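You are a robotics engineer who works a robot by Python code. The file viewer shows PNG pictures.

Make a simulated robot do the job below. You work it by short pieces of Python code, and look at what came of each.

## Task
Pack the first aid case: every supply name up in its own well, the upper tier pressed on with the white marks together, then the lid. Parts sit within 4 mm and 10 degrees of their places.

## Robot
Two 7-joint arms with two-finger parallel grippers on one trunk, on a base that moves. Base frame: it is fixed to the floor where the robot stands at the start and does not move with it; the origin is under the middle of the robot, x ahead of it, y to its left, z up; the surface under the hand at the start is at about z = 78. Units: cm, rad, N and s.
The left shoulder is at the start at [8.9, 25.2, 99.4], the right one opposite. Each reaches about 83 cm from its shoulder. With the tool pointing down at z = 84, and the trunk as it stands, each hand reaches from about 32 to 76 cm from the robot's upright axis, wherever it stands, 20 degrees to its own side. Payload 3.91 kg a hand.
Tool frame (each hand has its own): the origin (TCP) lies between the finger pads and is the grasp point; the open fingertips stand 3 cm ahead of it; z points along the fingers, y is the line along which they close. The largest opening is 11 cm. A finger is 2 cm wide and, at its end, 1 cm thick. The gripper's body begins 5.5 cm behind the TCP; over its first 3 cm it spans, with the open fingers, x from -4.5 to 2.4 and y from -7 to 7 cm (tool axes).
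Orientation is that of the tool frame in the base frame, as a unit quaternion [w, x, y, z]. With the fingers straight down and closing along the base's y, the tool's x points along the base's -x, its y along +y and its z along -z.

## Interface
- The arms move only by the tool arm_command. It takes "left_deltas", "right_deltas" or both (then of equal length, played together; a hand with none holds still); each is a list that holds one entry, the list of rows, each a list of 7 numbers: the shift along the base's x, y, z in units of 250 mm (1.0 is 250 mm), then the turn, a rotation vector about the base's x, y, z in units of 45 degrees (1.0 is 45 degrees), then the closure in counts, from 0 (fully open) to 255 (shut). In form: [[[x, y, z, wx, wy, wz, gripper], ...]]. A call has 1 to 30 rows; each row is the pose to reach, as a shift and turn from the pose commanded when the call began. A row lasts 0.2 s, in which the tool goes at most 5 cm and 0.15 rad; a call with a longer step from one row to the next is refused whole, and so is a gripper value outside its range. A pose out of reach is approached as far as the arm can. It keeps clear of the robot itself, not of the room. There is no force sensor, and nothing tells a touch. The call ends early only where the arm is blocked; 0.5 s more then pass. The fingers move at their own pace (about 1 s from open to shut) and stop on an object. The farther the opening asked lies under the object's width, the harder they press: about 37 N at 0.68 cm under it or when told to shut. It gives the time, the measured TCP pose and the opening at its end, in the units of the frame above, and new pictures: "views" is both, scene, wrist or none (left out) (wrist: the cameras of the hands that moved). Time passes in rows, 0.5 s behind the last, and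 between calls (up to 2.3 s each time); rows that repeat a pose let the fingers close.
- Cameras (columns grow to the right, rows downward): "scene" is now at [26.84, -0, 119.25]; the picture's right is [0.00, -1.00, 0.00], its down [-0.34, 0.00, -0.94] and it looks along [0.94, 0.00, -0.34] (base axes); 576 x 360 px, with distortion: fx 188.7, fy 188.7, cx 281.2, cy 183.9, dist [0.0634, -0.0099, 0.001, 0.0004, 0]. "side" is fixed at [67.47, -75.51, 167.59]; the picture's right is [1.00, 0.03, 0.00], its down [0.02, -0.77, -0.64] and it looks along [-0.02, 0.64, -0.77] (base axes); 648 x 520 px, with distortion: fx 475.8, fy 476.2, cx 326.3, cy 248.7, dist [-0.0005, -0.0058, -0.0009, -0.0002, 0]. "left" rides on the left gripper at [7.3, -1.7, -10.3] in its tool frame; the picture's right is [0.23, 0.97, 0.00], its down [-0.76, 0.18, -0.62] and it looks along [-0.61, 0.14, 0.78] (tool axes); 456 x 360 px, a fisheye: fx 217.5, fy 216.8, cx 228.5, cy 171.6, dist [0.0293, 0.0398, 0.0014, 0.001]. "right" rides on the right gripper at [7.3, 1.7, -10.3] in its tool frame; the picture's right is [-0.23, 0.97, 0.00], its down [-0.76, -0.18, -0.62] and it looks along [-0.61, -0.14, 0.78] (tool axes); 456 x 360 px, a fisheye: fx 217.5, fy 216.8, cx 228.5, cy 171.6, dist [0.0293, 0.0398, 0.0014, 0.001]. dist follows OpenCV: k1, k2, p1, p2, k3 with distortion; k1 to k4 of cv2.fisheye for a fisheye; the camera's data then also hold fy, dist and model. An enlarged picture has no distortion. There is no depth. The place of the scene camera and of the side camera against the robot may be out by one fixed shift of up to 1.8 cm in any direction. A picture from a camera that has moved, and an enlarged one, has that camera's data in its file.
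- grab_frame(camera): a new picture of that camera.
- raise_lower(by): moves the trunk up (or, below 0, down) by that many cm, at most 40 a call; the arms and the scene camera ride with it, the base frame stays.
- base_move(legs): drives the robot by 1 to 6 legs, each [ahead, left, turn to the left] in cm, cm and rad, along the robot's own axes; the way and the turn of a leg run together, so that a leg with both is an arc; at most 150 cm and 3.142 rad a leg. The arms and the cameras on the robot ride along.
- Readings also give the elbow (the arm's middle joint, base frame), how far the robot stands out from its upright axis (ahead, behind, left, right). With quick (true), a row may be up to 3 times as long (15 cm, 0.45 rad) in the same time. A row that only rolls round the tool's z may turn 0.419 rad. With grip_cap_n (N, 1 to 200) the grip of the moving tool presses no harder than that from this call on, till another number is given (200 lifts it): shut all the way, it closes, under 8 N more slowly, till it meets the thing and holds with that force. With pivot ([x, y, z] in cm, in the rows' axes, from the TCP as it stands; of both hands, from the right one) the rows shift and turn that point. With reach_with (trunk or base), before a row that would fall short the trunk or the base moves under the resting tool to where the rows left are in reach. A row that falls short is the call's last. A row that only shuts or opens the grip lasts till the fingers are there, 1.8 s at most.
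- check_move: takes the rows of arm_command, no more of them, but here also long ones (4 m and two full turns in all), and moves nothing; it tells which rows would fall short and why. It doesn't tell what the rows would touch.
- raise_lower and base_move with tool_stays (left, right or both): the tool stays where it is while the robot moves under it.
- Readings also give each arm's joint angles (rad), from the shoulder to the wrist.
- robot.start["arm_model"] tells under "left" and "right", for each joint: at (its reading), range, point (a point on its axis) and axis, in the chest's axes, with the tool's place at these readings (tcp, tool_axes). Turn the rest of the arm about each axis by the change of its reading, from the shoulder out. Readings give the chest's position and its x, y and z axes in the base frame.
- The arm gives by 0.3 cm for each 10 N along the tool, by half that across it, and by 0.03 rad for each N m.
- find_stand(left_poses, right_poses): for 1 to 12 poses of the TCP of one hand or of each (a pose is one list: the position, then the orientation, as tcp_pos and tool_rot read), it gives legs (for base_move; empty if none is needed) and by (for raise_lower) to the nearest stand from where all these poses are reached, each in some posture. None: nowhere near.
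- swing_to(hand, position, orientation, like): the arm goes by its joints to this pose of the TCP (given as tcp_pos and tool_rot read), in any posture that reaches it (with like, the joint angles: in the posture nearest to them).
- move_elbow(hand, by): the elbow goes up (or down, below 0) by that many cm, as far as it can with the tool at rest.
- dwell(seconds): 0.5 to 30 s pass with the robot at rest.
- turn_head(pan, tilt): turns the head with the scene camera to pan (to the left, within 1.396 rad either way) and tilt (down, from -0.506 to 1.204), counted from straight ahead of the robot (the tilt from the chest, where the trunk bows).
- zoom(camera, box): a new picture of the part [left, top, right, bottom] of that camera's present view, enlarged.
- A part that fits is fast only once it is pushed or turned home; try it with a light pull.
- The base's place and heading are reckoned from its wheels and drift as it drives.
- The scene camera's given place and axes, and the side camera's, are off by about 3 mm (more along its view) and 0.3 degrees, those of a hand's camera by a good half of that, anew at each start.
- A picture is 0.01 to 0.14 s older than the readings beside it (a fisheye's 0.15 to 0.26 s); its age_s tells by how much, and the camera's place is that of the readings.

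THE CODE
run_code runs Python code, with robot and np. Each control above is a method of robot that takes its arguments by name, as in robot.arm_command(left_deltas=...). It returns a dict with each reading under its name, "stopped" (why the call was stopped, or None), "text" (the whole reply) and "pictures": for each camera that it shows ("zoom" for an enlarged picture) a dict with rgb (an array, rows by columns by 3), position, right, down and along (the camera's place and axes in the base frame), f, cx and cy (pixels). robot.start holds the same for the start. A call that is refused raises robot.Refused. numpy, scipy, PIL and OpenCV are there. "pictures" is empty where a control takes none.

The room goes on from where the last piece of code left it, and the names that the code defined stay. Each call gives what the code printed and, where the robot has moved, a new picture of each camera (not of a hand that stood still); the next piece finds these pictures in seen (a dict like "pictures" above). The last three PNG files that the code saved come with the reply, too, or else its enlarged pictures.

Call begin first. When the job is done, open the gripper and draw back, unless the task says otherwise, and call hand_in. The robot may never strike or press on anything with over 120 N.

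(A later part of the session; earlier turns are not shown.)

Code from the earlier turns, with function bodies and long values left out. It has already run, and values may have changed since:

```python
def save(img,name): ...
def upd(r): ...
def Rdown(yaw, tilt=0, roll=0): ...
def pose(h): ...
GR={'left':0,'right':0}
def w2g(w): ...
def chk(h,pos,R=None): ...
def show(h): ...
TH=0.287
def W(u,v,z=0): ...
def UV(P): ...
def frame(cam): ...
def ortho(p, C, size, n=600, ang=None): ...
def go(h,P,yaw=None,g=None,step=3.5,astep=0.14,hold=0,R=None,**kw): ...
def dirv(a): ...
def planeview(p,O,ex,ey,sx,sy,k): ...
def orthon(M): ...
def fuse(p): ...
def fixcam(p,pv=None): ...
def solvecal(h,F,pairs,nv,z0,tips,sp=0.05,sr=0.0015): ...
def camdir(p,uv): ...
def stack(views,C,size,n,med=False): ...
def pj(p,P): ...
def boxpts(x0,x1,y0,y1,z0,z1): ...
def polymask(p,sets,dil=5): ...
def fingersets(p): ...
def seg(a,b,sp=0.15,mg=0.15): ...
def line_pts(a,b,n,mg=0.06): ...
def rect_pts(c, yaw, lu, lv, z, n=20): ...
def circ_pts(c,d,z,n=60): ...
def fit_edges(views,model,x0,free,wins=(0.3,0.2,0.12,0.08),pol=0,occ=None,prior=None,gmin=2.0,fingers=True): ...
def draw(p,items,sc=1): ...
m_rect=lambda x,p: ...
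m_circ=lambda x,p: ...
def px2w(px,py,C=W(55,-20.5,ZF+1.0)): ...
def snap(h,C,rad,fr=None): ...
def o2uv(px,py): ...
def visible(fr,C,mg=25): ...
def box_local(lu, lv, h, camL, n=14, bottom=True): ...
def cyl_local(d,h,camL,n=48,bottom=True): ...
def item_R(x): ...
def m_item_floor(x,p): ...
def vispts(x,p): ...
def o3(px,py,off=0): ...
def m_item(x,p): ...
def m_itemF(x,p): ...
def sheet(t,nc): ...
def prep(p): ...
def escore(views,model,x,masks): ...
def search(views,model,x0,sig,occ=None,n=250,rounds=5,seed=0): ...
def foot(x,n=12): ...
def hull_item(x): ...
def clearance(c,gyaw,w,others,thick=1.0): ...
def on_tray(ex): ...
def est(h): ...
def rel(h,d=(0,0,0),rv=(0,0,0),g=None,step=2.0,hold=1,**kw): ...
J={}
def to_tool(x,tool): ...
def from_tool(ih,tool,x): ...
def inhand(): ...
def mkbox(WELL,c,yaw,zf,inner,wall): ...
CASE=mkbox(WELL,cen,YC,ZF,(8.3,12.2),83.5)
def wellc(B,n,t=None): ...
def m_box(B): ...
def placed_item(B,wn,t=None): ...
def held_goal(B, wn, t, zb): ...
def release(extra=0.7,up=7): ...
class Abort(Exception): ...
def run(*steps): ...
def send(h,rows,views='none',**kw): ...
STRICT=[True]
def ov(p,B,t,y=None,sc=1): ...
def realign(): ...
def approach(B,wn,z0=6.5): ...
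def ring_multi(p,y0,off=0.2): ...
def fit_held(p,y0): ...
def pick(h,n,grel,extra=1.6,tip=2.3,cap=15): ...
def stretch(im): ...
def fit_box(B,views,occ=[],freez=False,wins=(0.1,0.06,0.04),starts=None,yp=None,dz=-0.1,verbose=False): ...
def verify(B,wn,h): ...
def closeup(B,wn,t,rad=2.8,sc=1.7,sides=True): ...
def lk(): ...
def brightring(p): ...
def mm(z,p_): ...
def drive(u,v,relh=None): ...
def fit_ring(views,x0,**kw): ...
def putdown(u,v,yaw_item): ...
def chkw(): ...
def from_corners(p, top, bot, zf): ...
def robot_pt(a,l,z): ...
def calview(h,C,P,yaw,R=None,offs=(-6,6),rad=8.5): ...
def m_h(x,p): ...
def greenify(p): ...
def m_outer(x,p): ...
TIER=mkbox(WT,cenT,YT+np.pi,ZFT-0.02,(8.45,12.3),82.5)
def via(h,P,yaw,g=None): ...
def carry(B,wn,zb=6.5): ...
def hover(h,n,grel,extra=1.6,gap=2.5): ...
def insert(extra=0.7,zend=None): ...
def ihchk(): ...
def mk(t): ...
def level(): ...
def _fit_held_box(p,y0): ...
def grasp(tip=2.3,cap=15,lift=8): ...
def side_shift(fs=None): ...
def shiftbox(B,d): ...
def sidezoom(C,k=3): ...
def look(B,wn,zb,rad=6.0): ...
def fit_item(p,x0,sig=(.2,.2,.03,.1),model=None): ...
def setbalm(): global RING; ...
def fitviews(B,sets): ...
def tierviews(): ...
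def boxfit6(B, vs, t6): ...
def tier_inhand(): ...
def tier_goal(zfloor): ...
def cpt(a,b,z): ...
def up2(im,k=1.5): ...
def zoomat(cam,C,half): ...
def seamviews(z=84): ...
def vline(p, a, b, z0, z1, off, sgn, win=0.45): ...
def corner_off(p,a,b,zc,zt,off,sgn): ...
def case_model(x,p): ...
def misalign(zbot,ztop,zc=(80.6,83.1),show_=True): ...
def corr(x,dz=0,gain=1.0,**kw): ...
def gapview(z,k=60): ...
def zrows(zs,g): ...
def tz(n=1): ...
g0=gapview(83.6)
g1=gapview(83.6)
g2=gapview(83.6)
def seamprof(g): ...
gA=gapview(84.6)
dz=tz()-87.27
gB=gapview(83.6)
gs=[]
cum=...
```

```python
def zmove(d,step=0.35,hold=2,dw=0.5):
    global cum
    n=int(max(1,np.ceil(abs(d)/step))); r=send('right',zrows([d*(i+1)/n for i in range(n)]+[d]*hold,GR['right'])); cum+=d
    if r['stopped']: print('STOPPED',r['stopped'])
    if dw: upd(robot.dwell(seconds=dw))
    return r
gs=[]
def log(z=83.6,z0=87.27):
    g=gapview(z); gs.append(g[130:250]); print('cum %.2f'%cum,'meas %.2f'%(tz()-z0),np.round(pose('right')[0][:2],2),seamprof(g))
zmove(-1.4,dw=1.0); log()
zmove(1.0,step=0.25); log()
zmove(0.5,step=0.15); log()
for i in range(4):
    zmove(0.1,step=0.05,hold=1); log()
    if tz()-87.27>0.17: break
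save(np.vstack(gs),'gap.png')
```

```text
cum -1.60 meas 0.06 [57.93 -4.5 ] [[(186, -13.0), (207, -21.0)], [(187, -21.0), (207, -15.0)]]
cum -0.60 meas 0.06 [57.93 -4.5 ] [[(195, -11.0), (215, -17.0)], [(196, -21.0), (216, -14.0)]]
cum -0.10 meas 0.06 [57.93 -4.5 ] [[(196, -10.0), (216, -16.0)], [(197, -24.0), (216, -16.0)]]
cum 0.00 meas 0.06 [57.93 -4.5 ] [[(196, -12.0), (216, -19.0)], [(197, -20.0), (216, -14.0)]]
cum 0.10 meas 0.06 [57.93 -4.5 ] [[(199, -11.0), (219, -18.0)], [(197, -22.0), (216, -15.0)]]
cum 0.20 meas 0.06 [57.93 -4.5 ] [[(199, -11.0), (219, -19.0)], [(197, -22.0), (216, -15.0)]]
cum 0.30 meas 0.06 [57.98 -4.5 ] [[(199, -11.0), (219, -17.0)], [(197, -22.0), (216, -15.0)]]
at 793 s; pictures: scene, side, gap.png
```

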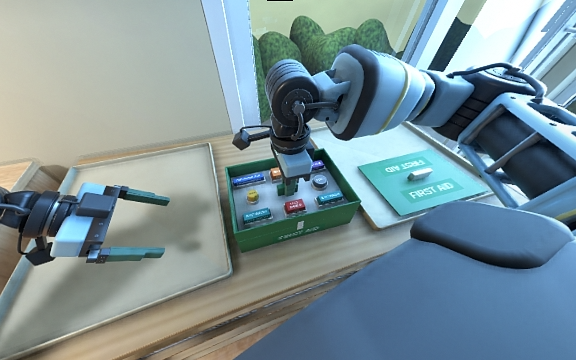

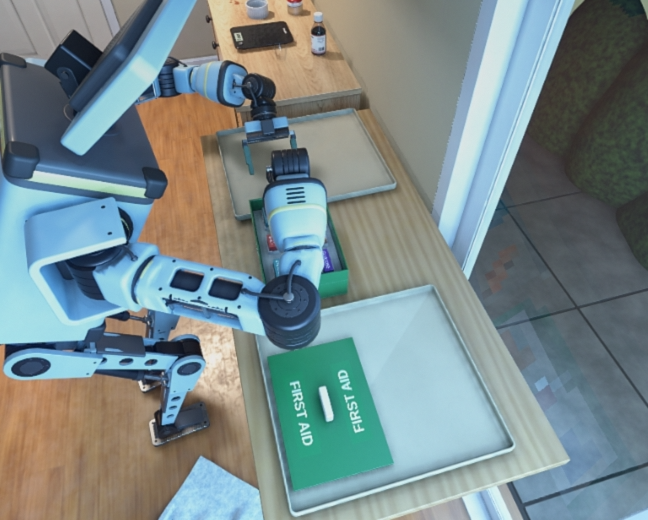

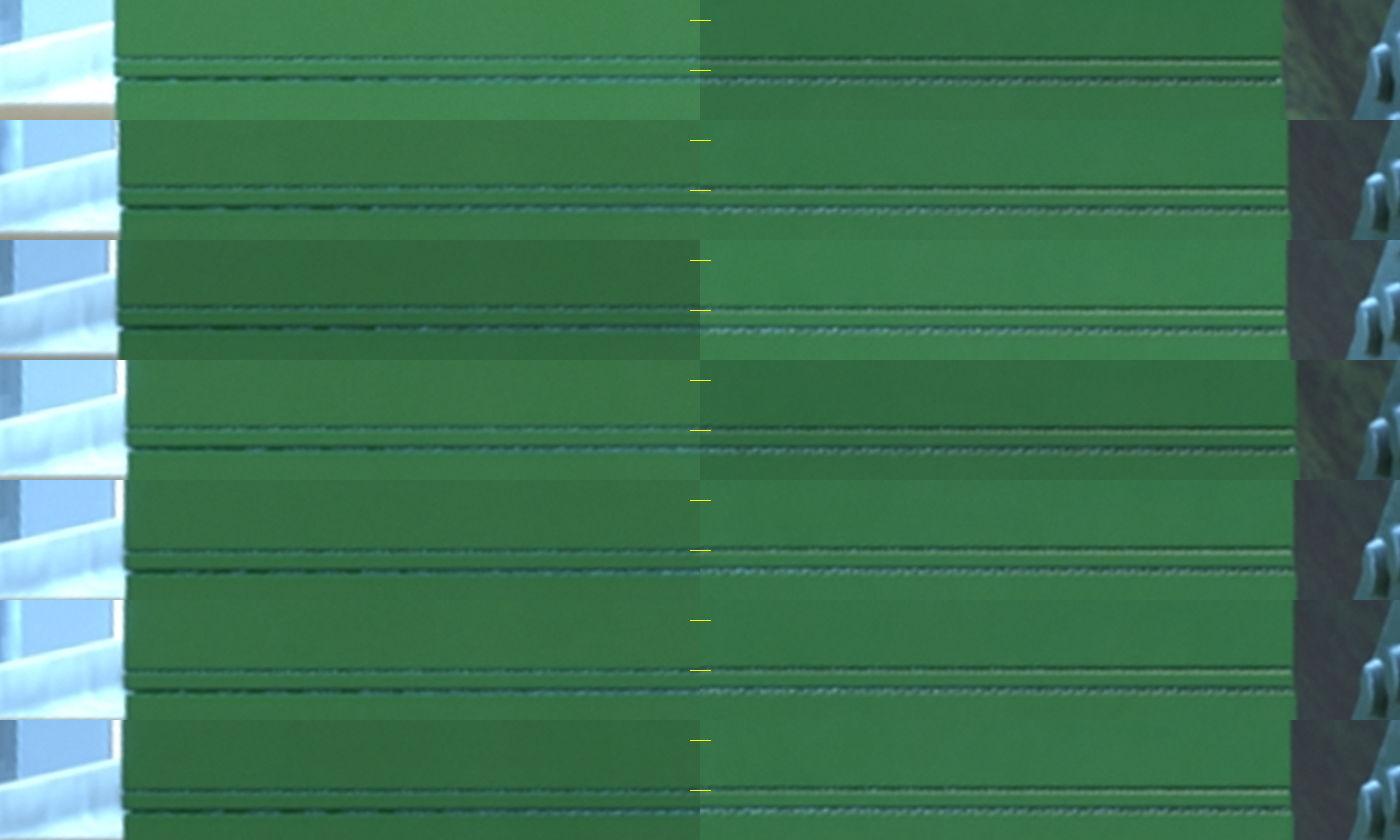

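```python
gs=[]
zmove(0.08,step=0.04,hold=1); log()
show('right'); show('left')
save(np.vstack(gs),'gap.png')
```

```text
cum 0.38 meas 0.32 [57.8  -4.39] [[(170, -6.0), (215, -58.0)], [(165, -17.0), (213, -54.0)]]
right pos [57.8  -4.39 87.59] yaw -75.0 z [-0.004, -0.005, -1.0] w 1.35 q [2.096, 0.805, -1.4, 2.07, -1.545, 1.707, -0.084] elb [60.26, -34.74, 102.7]
left pos [49.43 23.06 85.15] yaw -73.7 z [0.21, -0.727, -0.654] w 11.0 q [1.745, 0.745, -1.185, 1.744, -1.183, 1.155, 2.197] elb [16.45, 46.92, 94.2]
at 795 s; pictures: scene, right, side, gap.png
```

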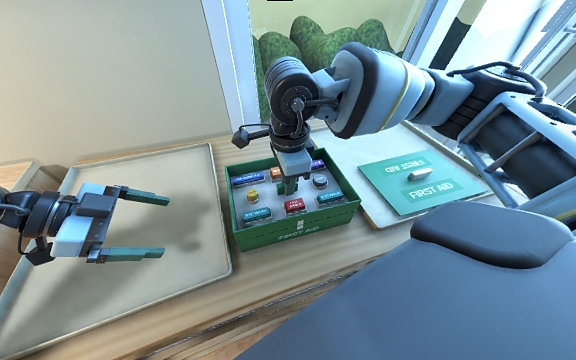

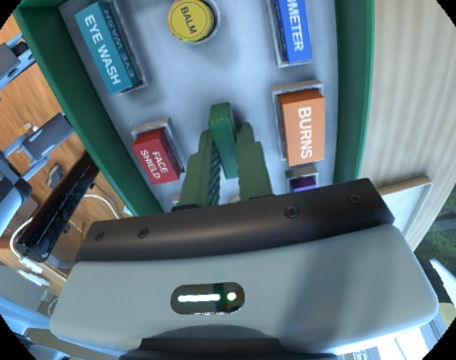

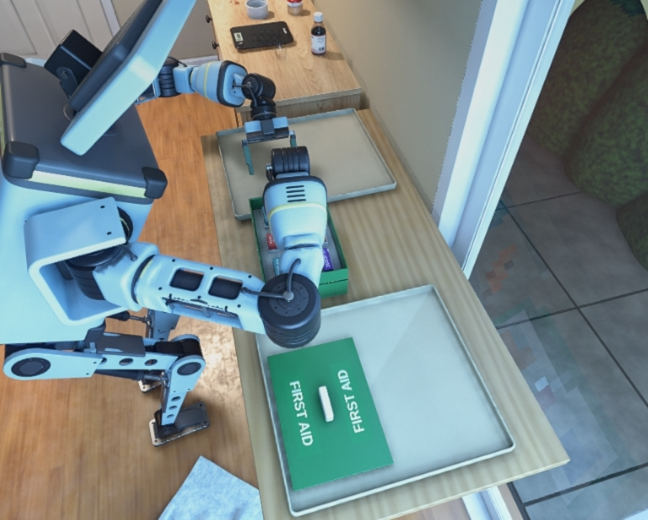

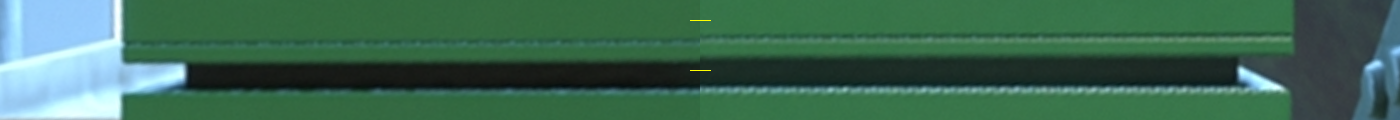

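```python
gs=[]
zmove(2.3,step=0.6); print(cum,tz()-87.27)
zmove(-1.65,step=0.5); print(cum,tz()-87.27)
dz=tz()-87.27
mx=misalign(83.55+dz,86.55+dz)
```

```text
2.68 2.6700000000000017
1.0300000000000002 0.8599999999999994
  corner 8.9 12.75 inward 0.036 [-0.95 -0.39  8.71] (29, 30)
  corner -8.9 12.75 inward -0.021 [  1.05  -0.23 -11.36] (30, 30)
  corner -8.9 12.75 inward 0.021 [ 0.23 -1.07  6.6 ] (30, 30)
  corner -8.9 -12.75 inward -0.176 [0.88 0.7  4.92] (30, 24)
upper part off by du -0.089 dv -0.074 dyaw -0.33 deg res [ 0.03  0.01 -0.    0.02]
at 799 s; pictures: scene, right, side, z1.png, z2.png
```

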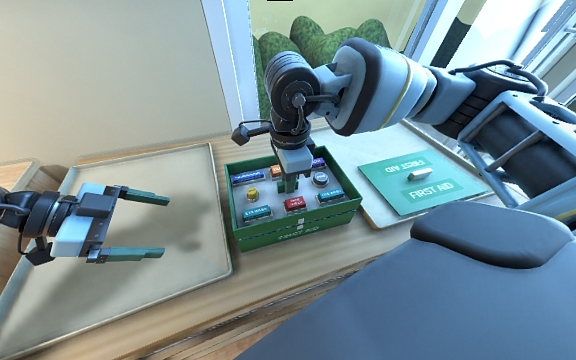

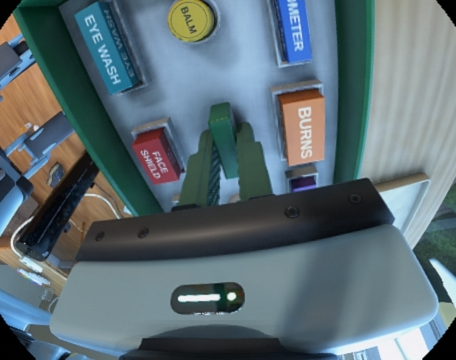

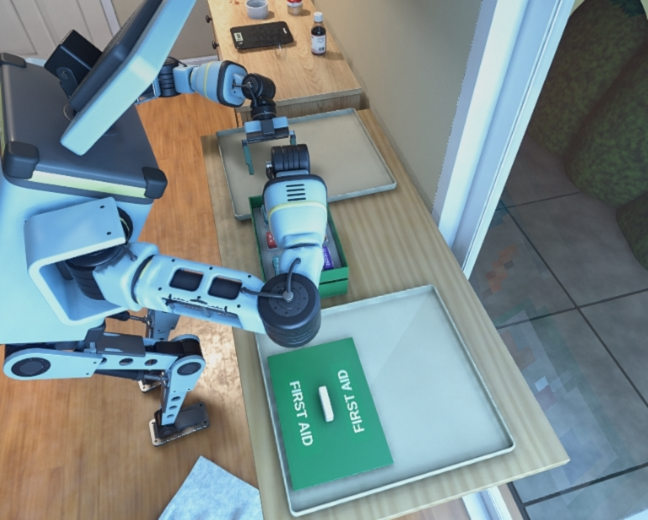

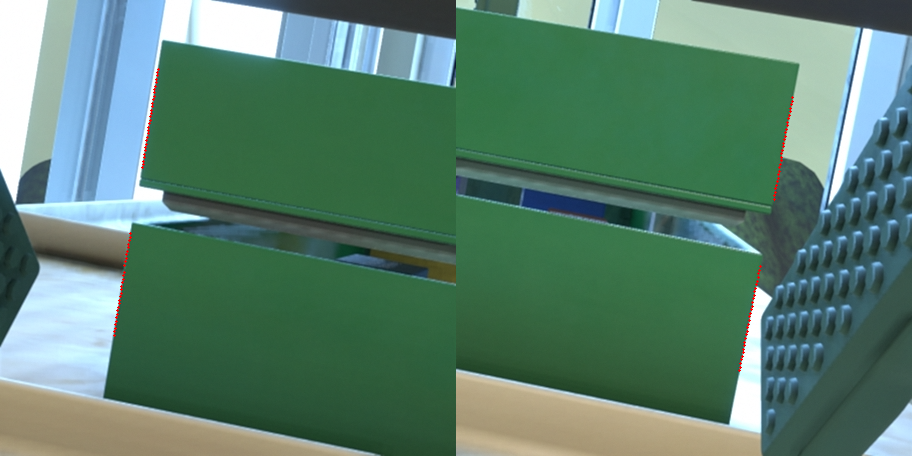

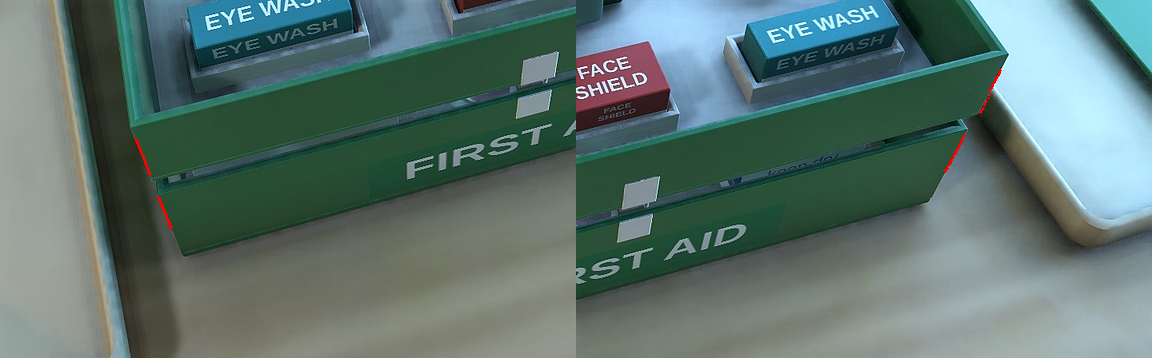

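```python
gs=[]
for d in (-0.33,-0.3,-0.1,-0.1,-0.1,-0.1,-0.2):
    zmove(d,step=0.15,hold=1); log()
zmove(-1.4,dw=1.0); log()
zmove(1.0,step=0.25); log()
zmove(0.5,step=0.15); log()
save(np.vstack(gs),'gap.png')
```

```text
cum 0.70 meas 0.66 [57.69 -4.39] [[(143, -5.0), (169, -38.0), (204, -40.0)], [(137, -17.0), (163, -38.0), (198, -22.0), (208, -11.0)]]
cum 0.40 meas 0.22 [57.86 -4.51] [[(172, -5.0), (215, -57.0)], [(165, -16.0), (213, -52.0)]]
cum 0.30 meas 0.28 [57.81 -4.47] [[(176, -6.0), (215, -58.0)], [(169, -18.0), (213, -58.0)]]
cum 0.20 meas 0.15 [57.97 -4.4 ] [[(190, -8.0), (215, -63.0)], [(183, -18.0), (213, -58.0)]]
cum 0.10 meas 0.01 [57.79 -4.47] [[(191, -7.0), (216, -59.0)], [(185, -17.0), (213, -54.0), (228, -2.0)]]
cum 0.00 meas 0.04 [57.93 -4.46] [[(199, -11.0), (219, -18.0)], [(197, -21.0), (216, -14.0)]]
cum -0.20 meas 0.04 [57.93 -4.46] [[(199, -11.0), (219, -17.0)], [(197, -23.0), (216, -15.0)]]
cum -1.60 meas 0.04 [57.92 -4.46] [[(192, -10.0), (213, -17.0)], [(195, -21.0), (214, -14.0)]]
cum -0.60 meas 0.04 [57.92 -4.46] [[(190, -12.0), (210, -18.0)], [(190, -21.0), (209, -13.0)]]
cum -0.10 meas 0.04 [57.92 -4.46] [[(189, -11.0), (209, -17.0)], [(189, -20.0), (208, -13.0)]]
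at 813 s; pictures: scene, right, side, gap.png
```

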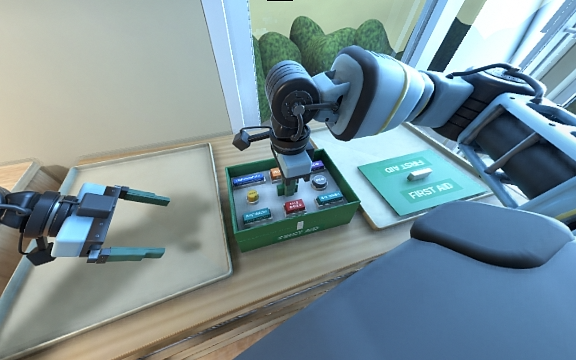

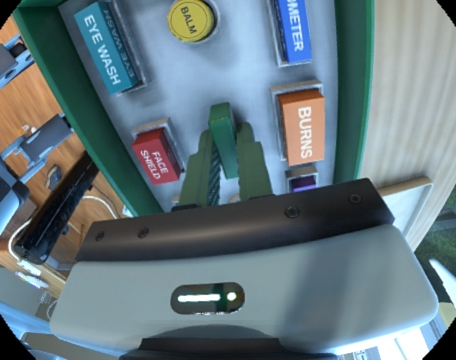

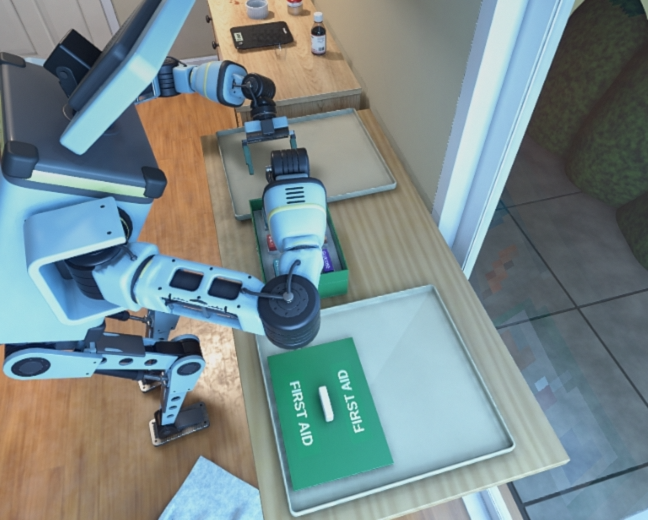

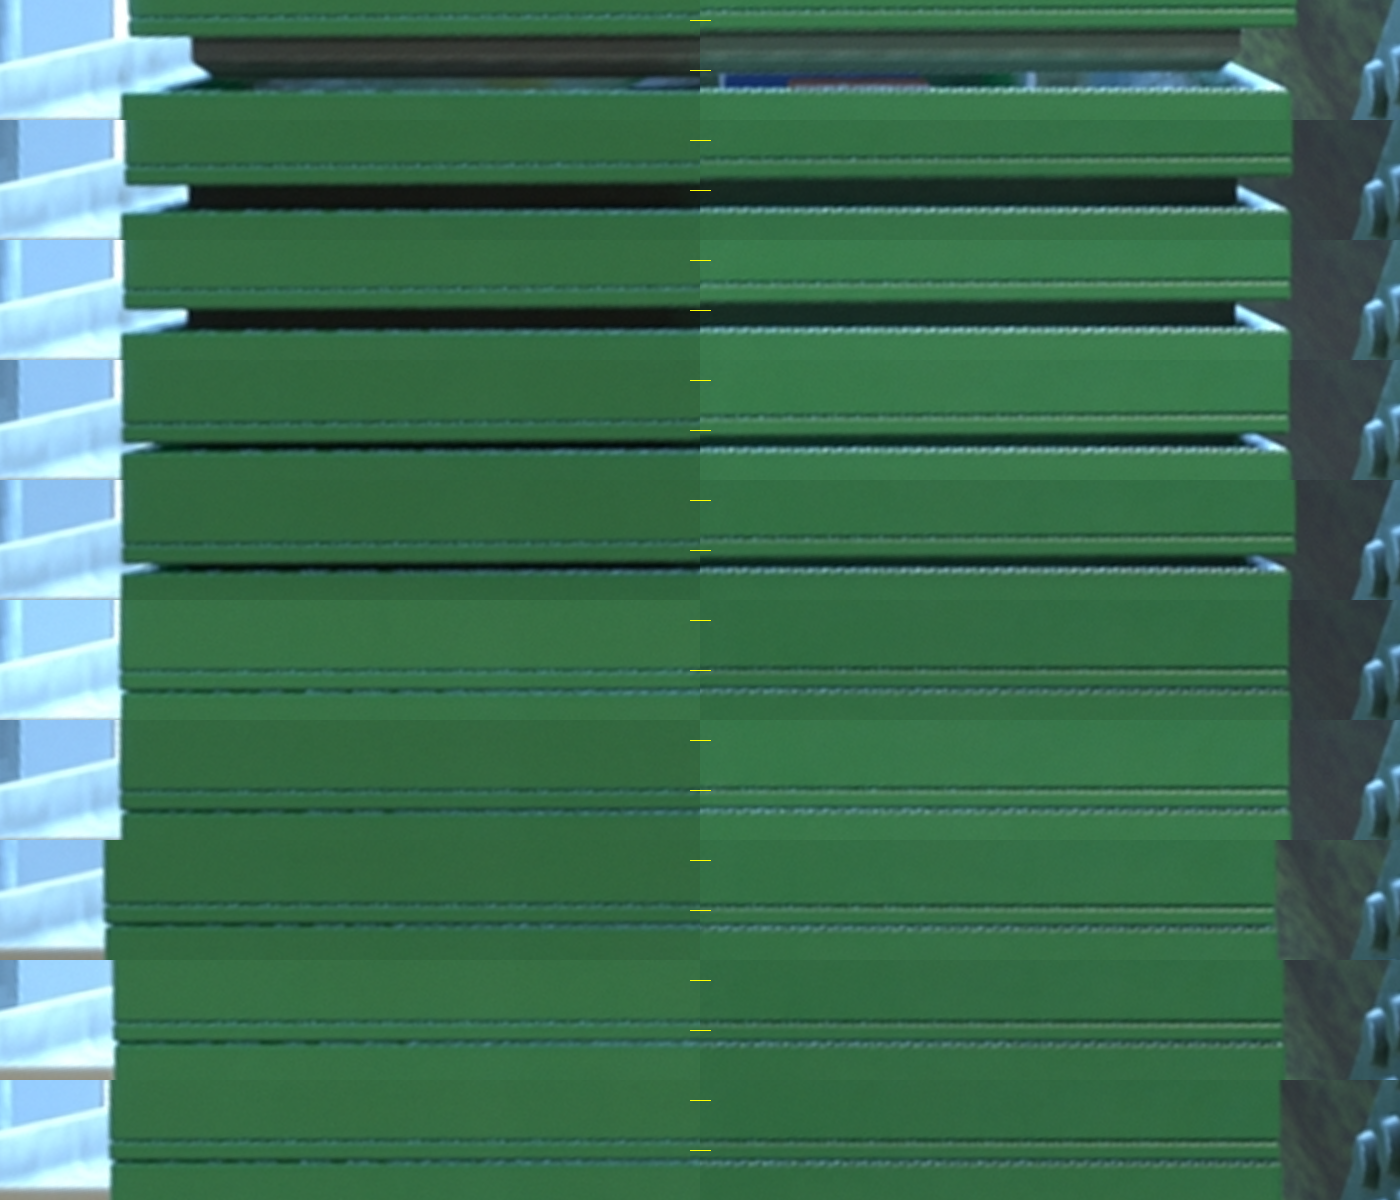

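```python
gs=[]
for d in (0.1,0.1,0.1):
    zmove(d,step=0.05,hold=1); log()
save(np.vstack(gs),'gap.png')
```

```text
cum 0.00 meas 0.04 [57.92 -4.46] [[(193, -11.0), (213, -18.0)], [(194, -22.0), (213, -14.0)]]
cum 0.10 meas 0.04 [57.92 -4.46] [[(193, -12.0), (214, -18.0)], [(194, -23.0), (213, -15.0)]]
cum 0.20 meas 0.04 [57.93 -4.46] [[(193, -11.0), (214, -19.0)], [(194, -23.0), (213, -15.0)]]
at 817 s; pictures: scene, side, gap.png
```

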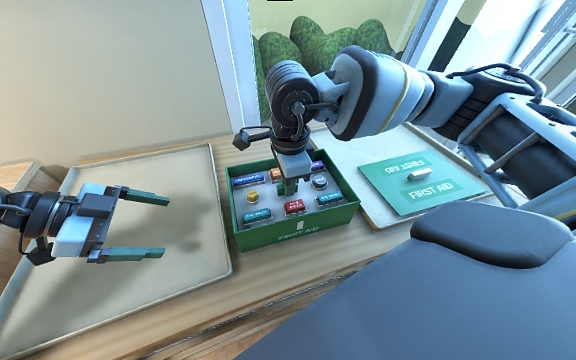

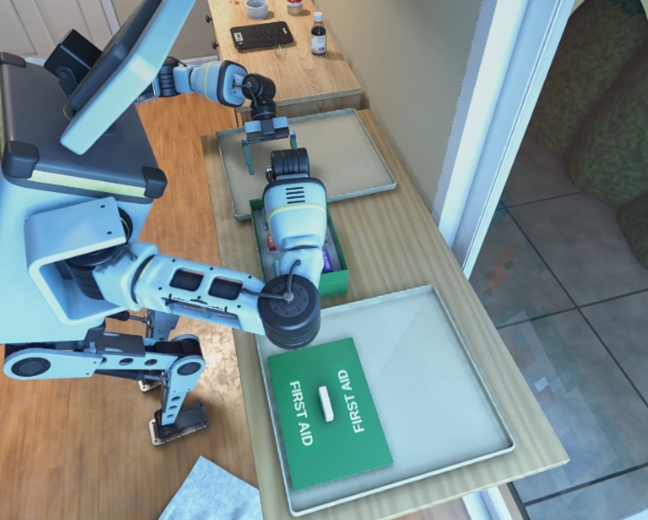

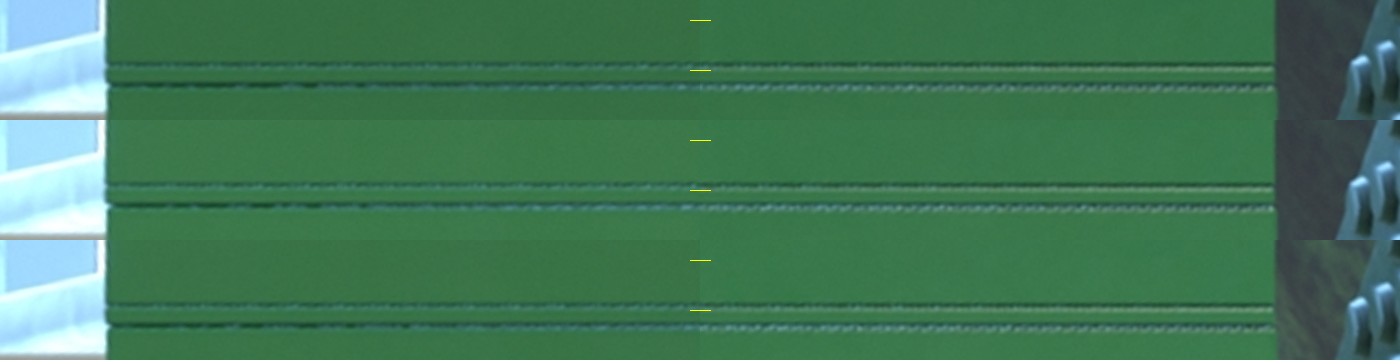

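```python
gs=[]
zmove(-0.35,step=0.1); log()
TIER_TCP=pose('right')
rel('right',(0,0,0),g=w2g(3.0),hold=6); show('right')
upd(robot.dwell(seconds=0.5)); log()
rel('right',(0,0,11),step=1.2,hold=2); show('right')
upd(robot.dwell(seconds=0.5)); log()
save(np.vstack(gs),'gap.png')
```

```text
cum -0.15 meas 0.04 [57.93 -4.46] [[(193, -12.0), (213, -17.0)], [(194, -19.0), (213, -12.0)]]
right pos [57.76 -4.28 87.08] yaw -75.0 z [-0.01, -0.003, -1.0] w 2.94 q [2.08, 0.806, -1.405, 2.07, -1.557, 1.693, -0.087] elb [60.05, -34.82, 102.31]
cum -0.15 meas -0.19 [57.76 -4.29] [[(193, -12.0), (213, -18.0)], [(194, -24.0), (213, -16.0)]]
right pos [57.82 -4.47 98.12] yaw -75.0 z [-0.01, -0.003, -1.0] w 2.94 q [2.321, 0.77, -1.33, 1.983, -1.309, 1.843, -0.084] elb [60.04, -33.73, 108.09]
cum -0.15 meas 10.81 [57.82 -4.47] [[(192, -12.0), (212, -18.0)], [(193, -22.0), (212, -14.0)]]
at 824 s; pictures: scene, right, side, gap.png
```

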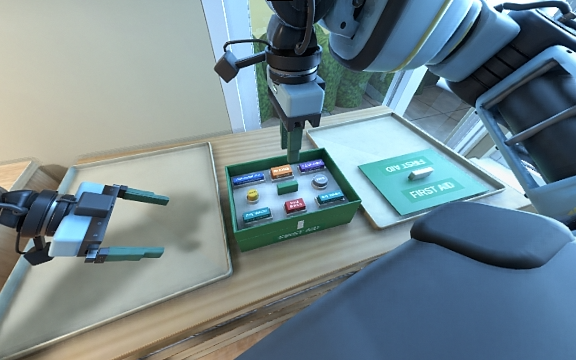

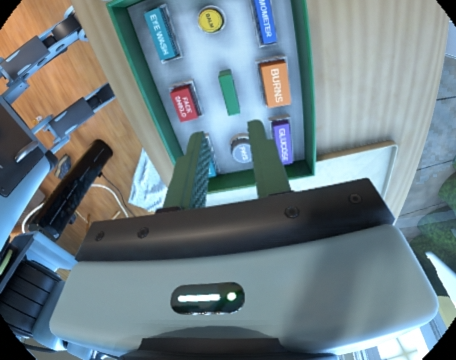

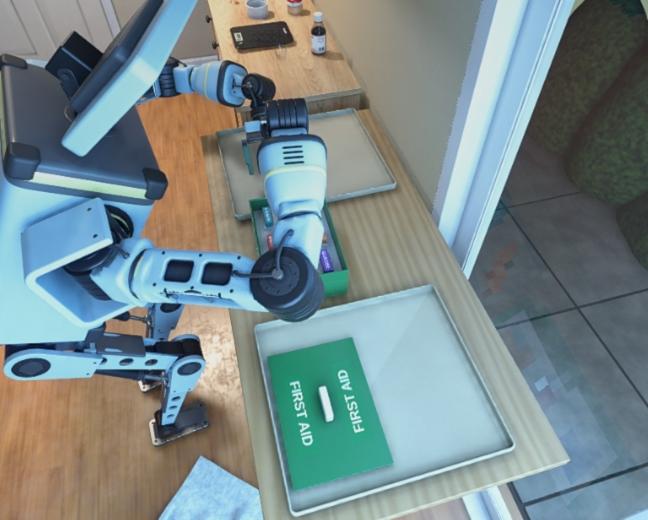

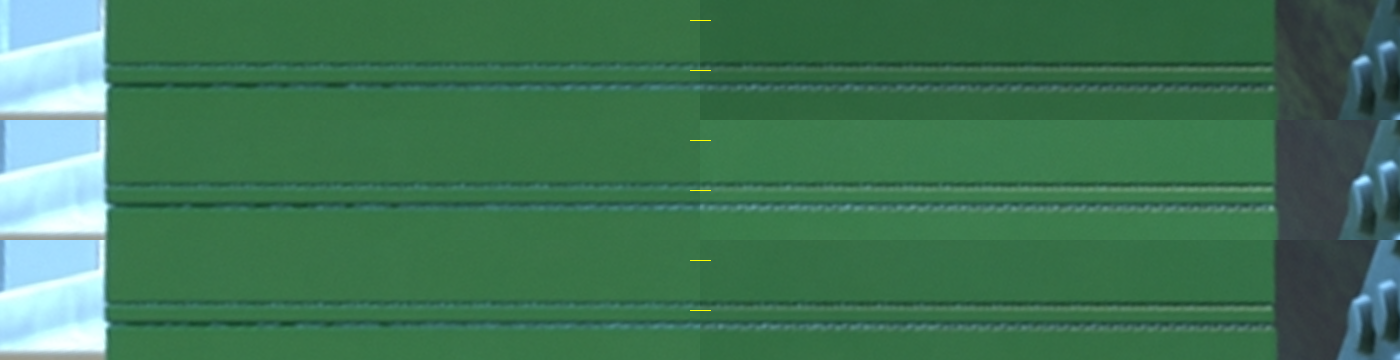

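```python
rel('right',(0,0,0),g=w2g(7.0),hold=5); upd(robot.dwell(seconds=0.5))
pA=snap('right',cpt(0,0,85),15); TV=[pA]
imA,k=ortho(pA,cpt(0,0,85.5),(20,28),n=900,ang=CASE['yaw'])
pS=zoomat('scene',cpt(0,0,85),62)
save(imA,'a.png'); save(pS['rgb'],'b.png')
print(chk('right',W(51.5,-64,95),Rdown(TH-np.pi/2)) if True else '')
print(TIER)
```

```text
every row is in reach
{'c': array([ 84.88, -32.8 ]), 'yaw': np.float64(3.4487373547523092), 'zf': np.float64(79.2236831030892), 'inner': (8.45, 12.3), 'wall': 82.5, 'wells': {'eye1': (np.float64(-5.129244106592612), np.float64(-7.975150280042166), np.float64(2.414870183867454), np.float64(5.8713420934176055)), 'face': (np.float64(-5.123746060760165), np.float64(0.009189381844201372), np.float64(2.9069453488482884), np.float64(4.492386080982901)), 'eye2': (np.float64(-5.114640667892299), np.float64(7.987748905673701), np.float64(2.417164195984308), np.float64(5.866044143924594)), 'pins': (np.float64(-0.005299866684367989), np.float64(-7.993221054546482), np.float64(3.8416997076138926), np.float64(0.0)), 'balm': (np.float64(0.00802707110600049), np.float64(7.976050858653973), np.float64(2.9170246906897623), np.float64(0.0)), 'glucose': (np.float64(5.114893775855665), np.float64(-7.983557740614614), np.float64(2.6643858933135274), np.float64(6.761409371390199)), 'burns': (np.float64(5.123213365079838), np.float64(-0.0008402147142151394), np.float64(3.400588713963813), np.float64(5.481892929473227)), 'therm': (np.float64(5.126796489888087), np.float64(7.979780143745596), np.float64(2.127573440929896), np.float64(7.643066160754724))}, 'filled': {'eye1': 'eyeB', 'glucose': 'glucose', 'burns': 'burns', 'face': 'face', 'eye2': 'eyeA', 'therm': 'therm', 'pins': 'pins', 'balm': 'balm'}, 'occ': <function <lambda> at 0x7fe9e6e7bf60>, 'yp':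 0.5}
at 826 s; pictures: scene, right, side, a.png, b.png
```

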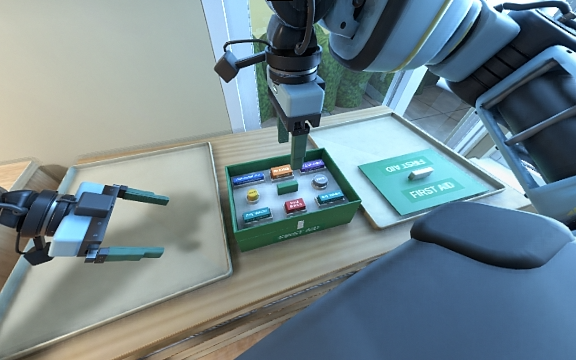

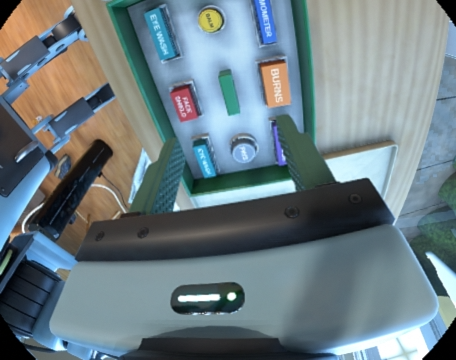

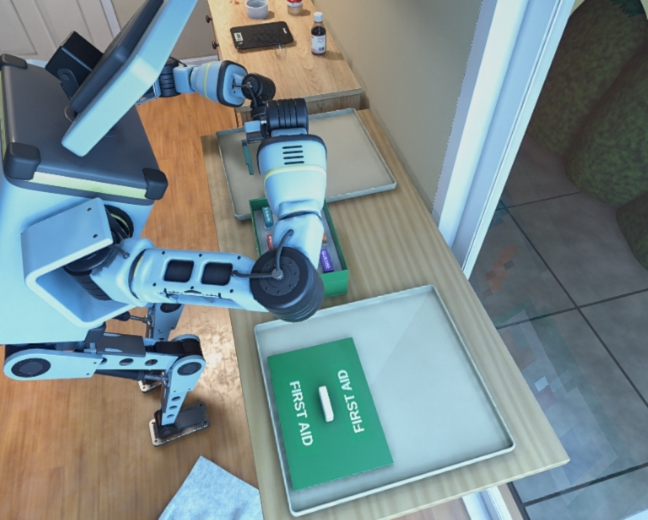

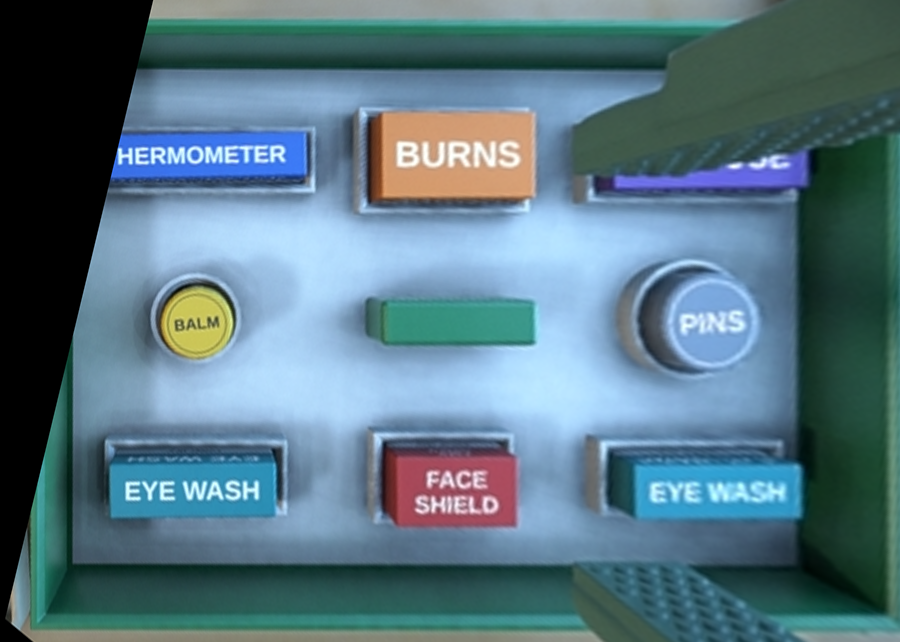

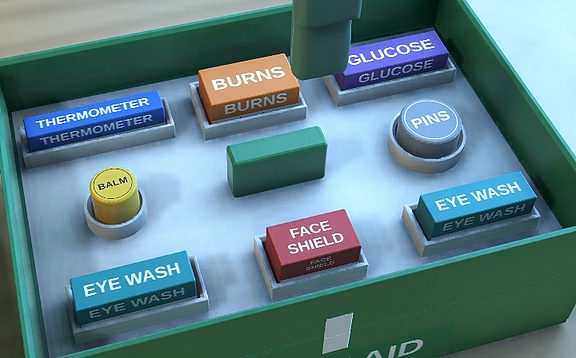

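```python
STRICT[0]=True
LV=[]
for (u,v,z) in ((51.5,-52,96),(51.5,-65,96)):
    go('right',W(u,v,z),TH-np.pi/2,g=w2g(9),hold=1); upd(robot.dwell(seconds=0.6)); show('right')
    fr=frame('right')
    LV.append([snap('right',W(51.5+a,-57.5+b,79.5),rad,fr) for a,b,rad in((0,0,16),(0,0,4),(-7,10,5),(7,10,5),(-7,-10,5),(7,-10,5))])
save(np.hstack([ortho(v[0],W(51.5,-57.5,79.3),(26,34),n=700)[0] for v in LV]),'a.png')
save(np.hstack([ortho(v[1],W(51.5,-57.5,81.5),(8,10),n=700)[0] for v in LV]),'b.png')
ps=zoomat('side',W(51.5,-57.5,79.5),100); save(ps['rgb'],'c.png')
```

```text
right pos [ 63.87 -35.37  95.87] yaw -73.7 z [0.004, 0.002, -1.0] w 8.95 q [2.147, 1.642, -1.185, 2.04, -1.398, 1.894, -0.949] elb [43.66, -56.43, 104.61]
right pos [ 67.75 -47.6   96.25] yaw -73.6 z [0.004, -0.001, -1.0] w 8.95 q [2.079, 1.747, -1.148, 1.714, -1.51, 1.904, -1.395] elb [40.86, -57.98, 105.11]
at 831 s; pictures: scene, right, side, a.png, b.png, c.png
```

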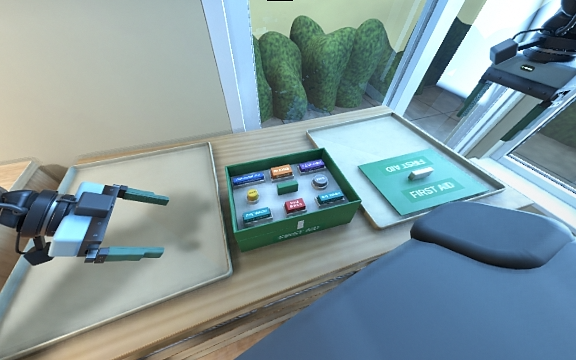

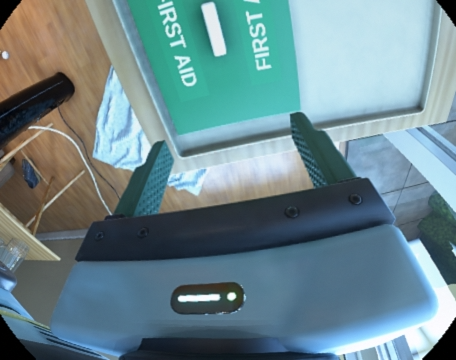

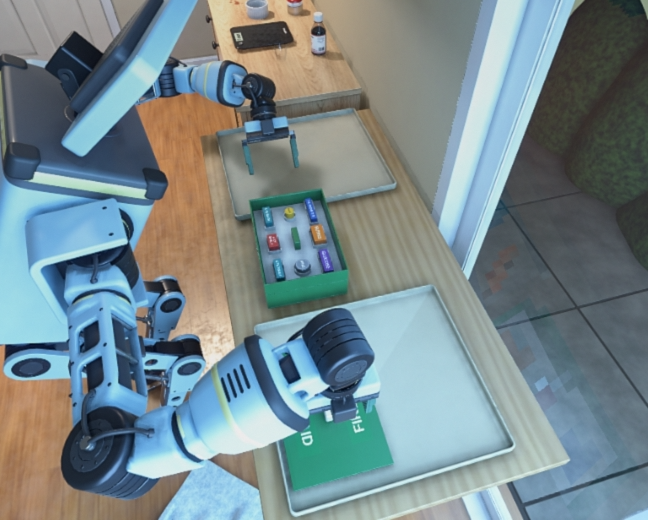

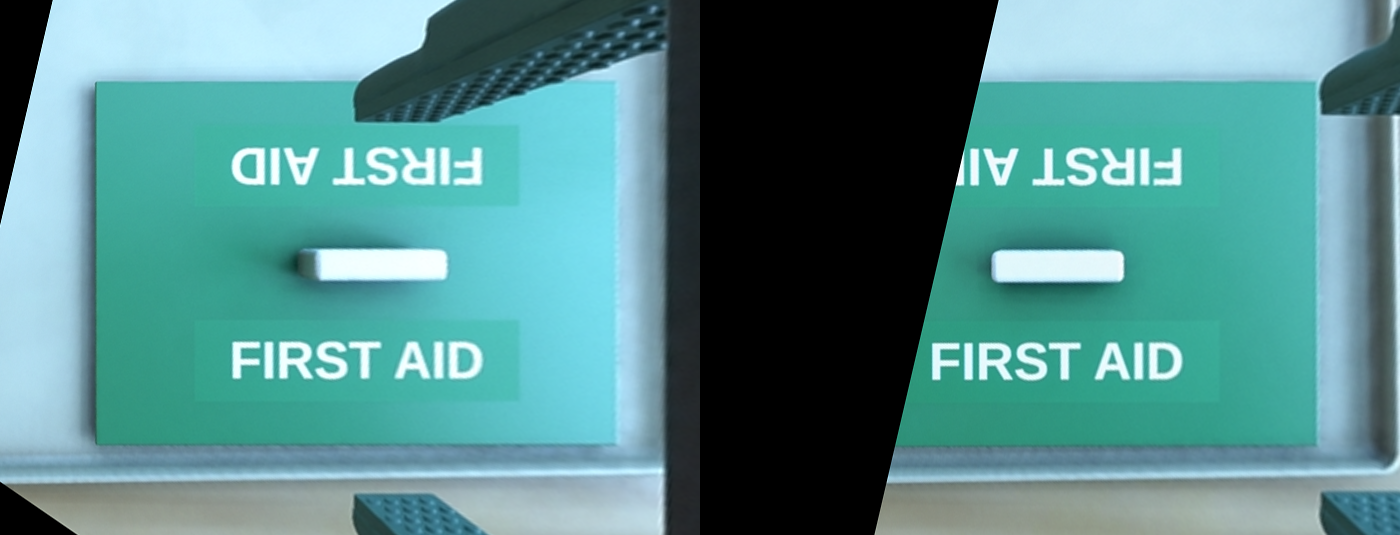

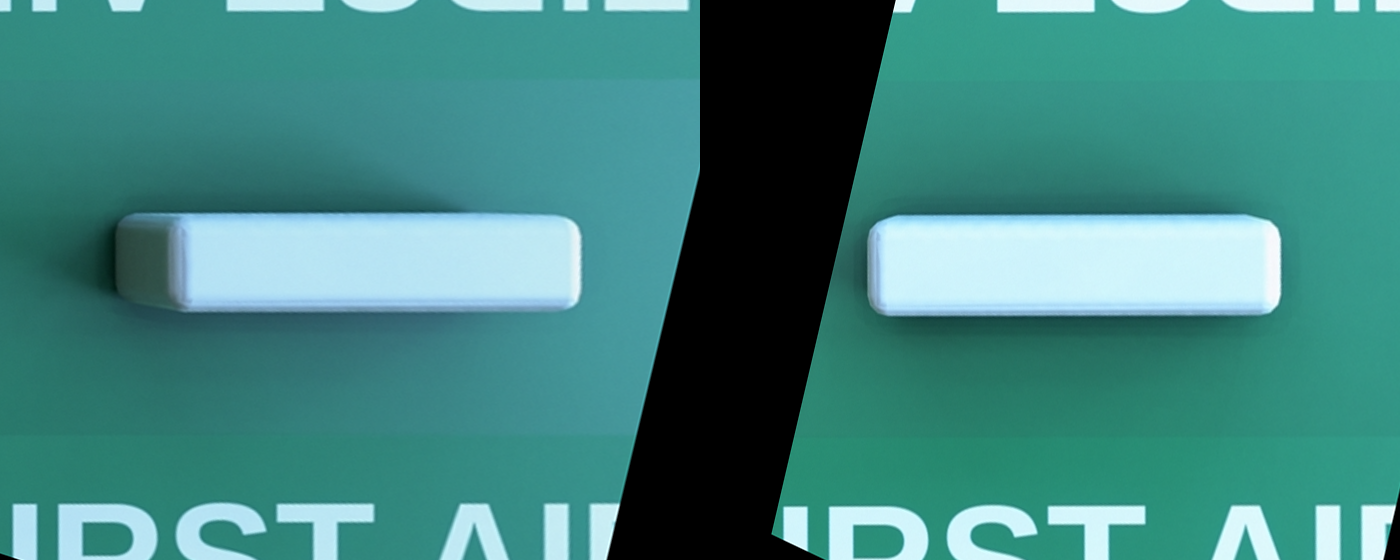

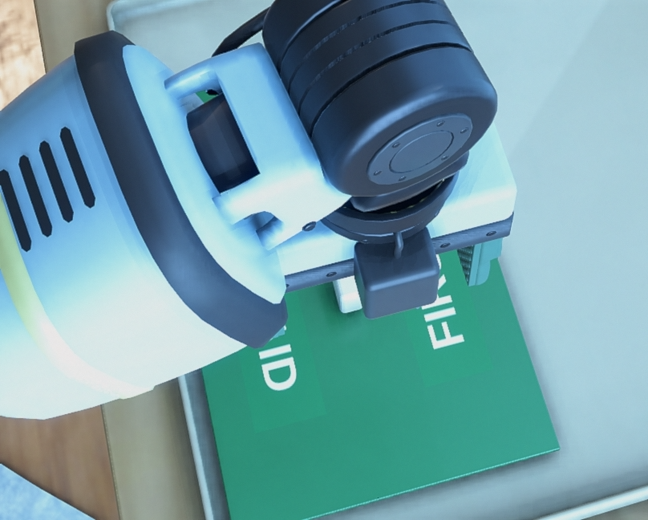

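```python
c0=W(51.7,-57.8,0)
vs=[p for v in LV for p in v[2:]]+[v[0] for v in LV]
m_l=lambda x,p: rect_pts(x[:2],x[2],x[3],x[4],x[5],60)
xl,i=fit_edges(vs,m_l,[c0[0],c0[1],TH,17.6,25.3,79.3],range(6),wins=(0.3,0.15,0.1,0.06))
print(UV(np.r_[xl[:2],0]),np.degrees(xl[2]-TH),xl[3:],i)
xh,i=fit_edges([v[1] for v in LV],m_l,[xl[0],xl[1],xl[2],1.4,5.8,81.5],range(6),wins=(0.15,0.1,0.06))
print(UV(np.r_[xh[:2],0]),np.degrees(xh[2]-TH),xh[3:],i)
save(np.vstack([np.hstack([draw(p,[(m_l(xl,p)[0],(255,255,0)),(m_l(xh,p)[0],(255,0,0))]) for p in v[1:4]]) for v in (LV[0],[0,LV[1][1],LV[1][4],LV[1][5]])]),'a.png')
print(UV(np.r_[TIER_TCP[0][:2],0]), UV(np.r_[CASE['c'],0]), J['ihT'])
```

```text
[ 51.69 -57.83   0.  ] 0.032795544516305127 [17.74 25.28 79.26] {'n': 680, 'med': 0.017, 'inl': 0.81}
[ 51.72 -57.84   0.  ] 0.0013978253894975604 [ 1.43  5.89 81.51] {'n': 458, 'med': 0.01, 'inl': 0.83}
[ 54.3  -20.68   0.  ] [ 54.22 -20.43   0.  ] (array([0.12, 0.01, 3.62]), array([[ 0.,  1., -0.],
       [ 1., -0., -0.],
       [-0., -0., -1.]]))
at 831 s; pictures: a.png
```

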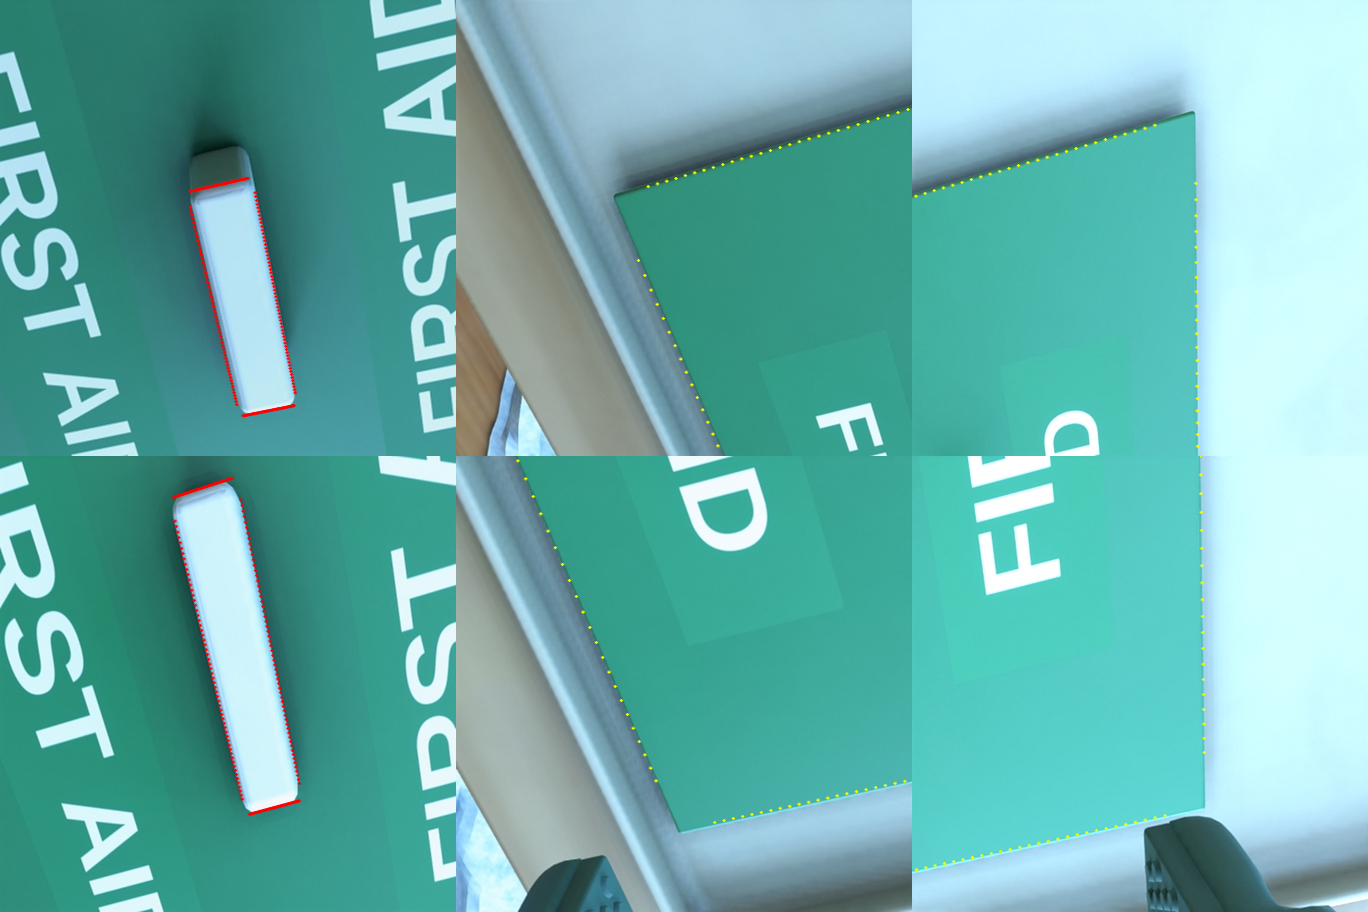

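```python
LC=xh[:2].copy()
go('right',np.r_[LC,90],TH-np.pi/2,g=w2g(4.5),hold=1)
go('right',np.r_[LC,86],TH-np.pi/2,hold=1,step=1.5); upd(robot.dwell(seconds=0.6)); show('right')
fr=frame('right'); p1=snap('right',np.r_[LC,81],4,fr)
xh2,i=fit_edges([p1],m_l,xh,[0,1,2],wins=(0.2,0.1,0.06)); print(UV(np.r_[xh2[:2],0]),np.degrees(xh2[2]-TH),i)
e=p1['tool']; print('tool',UV(e[0]),e[0][2], 'handle in tool',e[1].T@(np.r_[xh2[:2],81.5]-e[0]))
save(draw(p1,[(m_l(xh2,p1)[0],(255,0,0))]),'a.png')
```

```text
right pos [ 65.98 -40.99  85.93] yaw -73.2 z [0.004, -0.001, -1.0] w 4.55 q [1.974, 1.77, -1.367, 1.963, -1.531, 1.571, -1.183] elb [39.96, -58.08, 104.56]
[ 51.86 -57.84   0.  ] -0.012675869129975913 {'n': 232, 'med': 0.011, 'inl': 0.93}
tool [ 51.67 -58.04  85.93] 85.93473780310593 handle in tool [0.2  0.18 4.44]
at 834 s; pictures: scene, right, side, a.png
```

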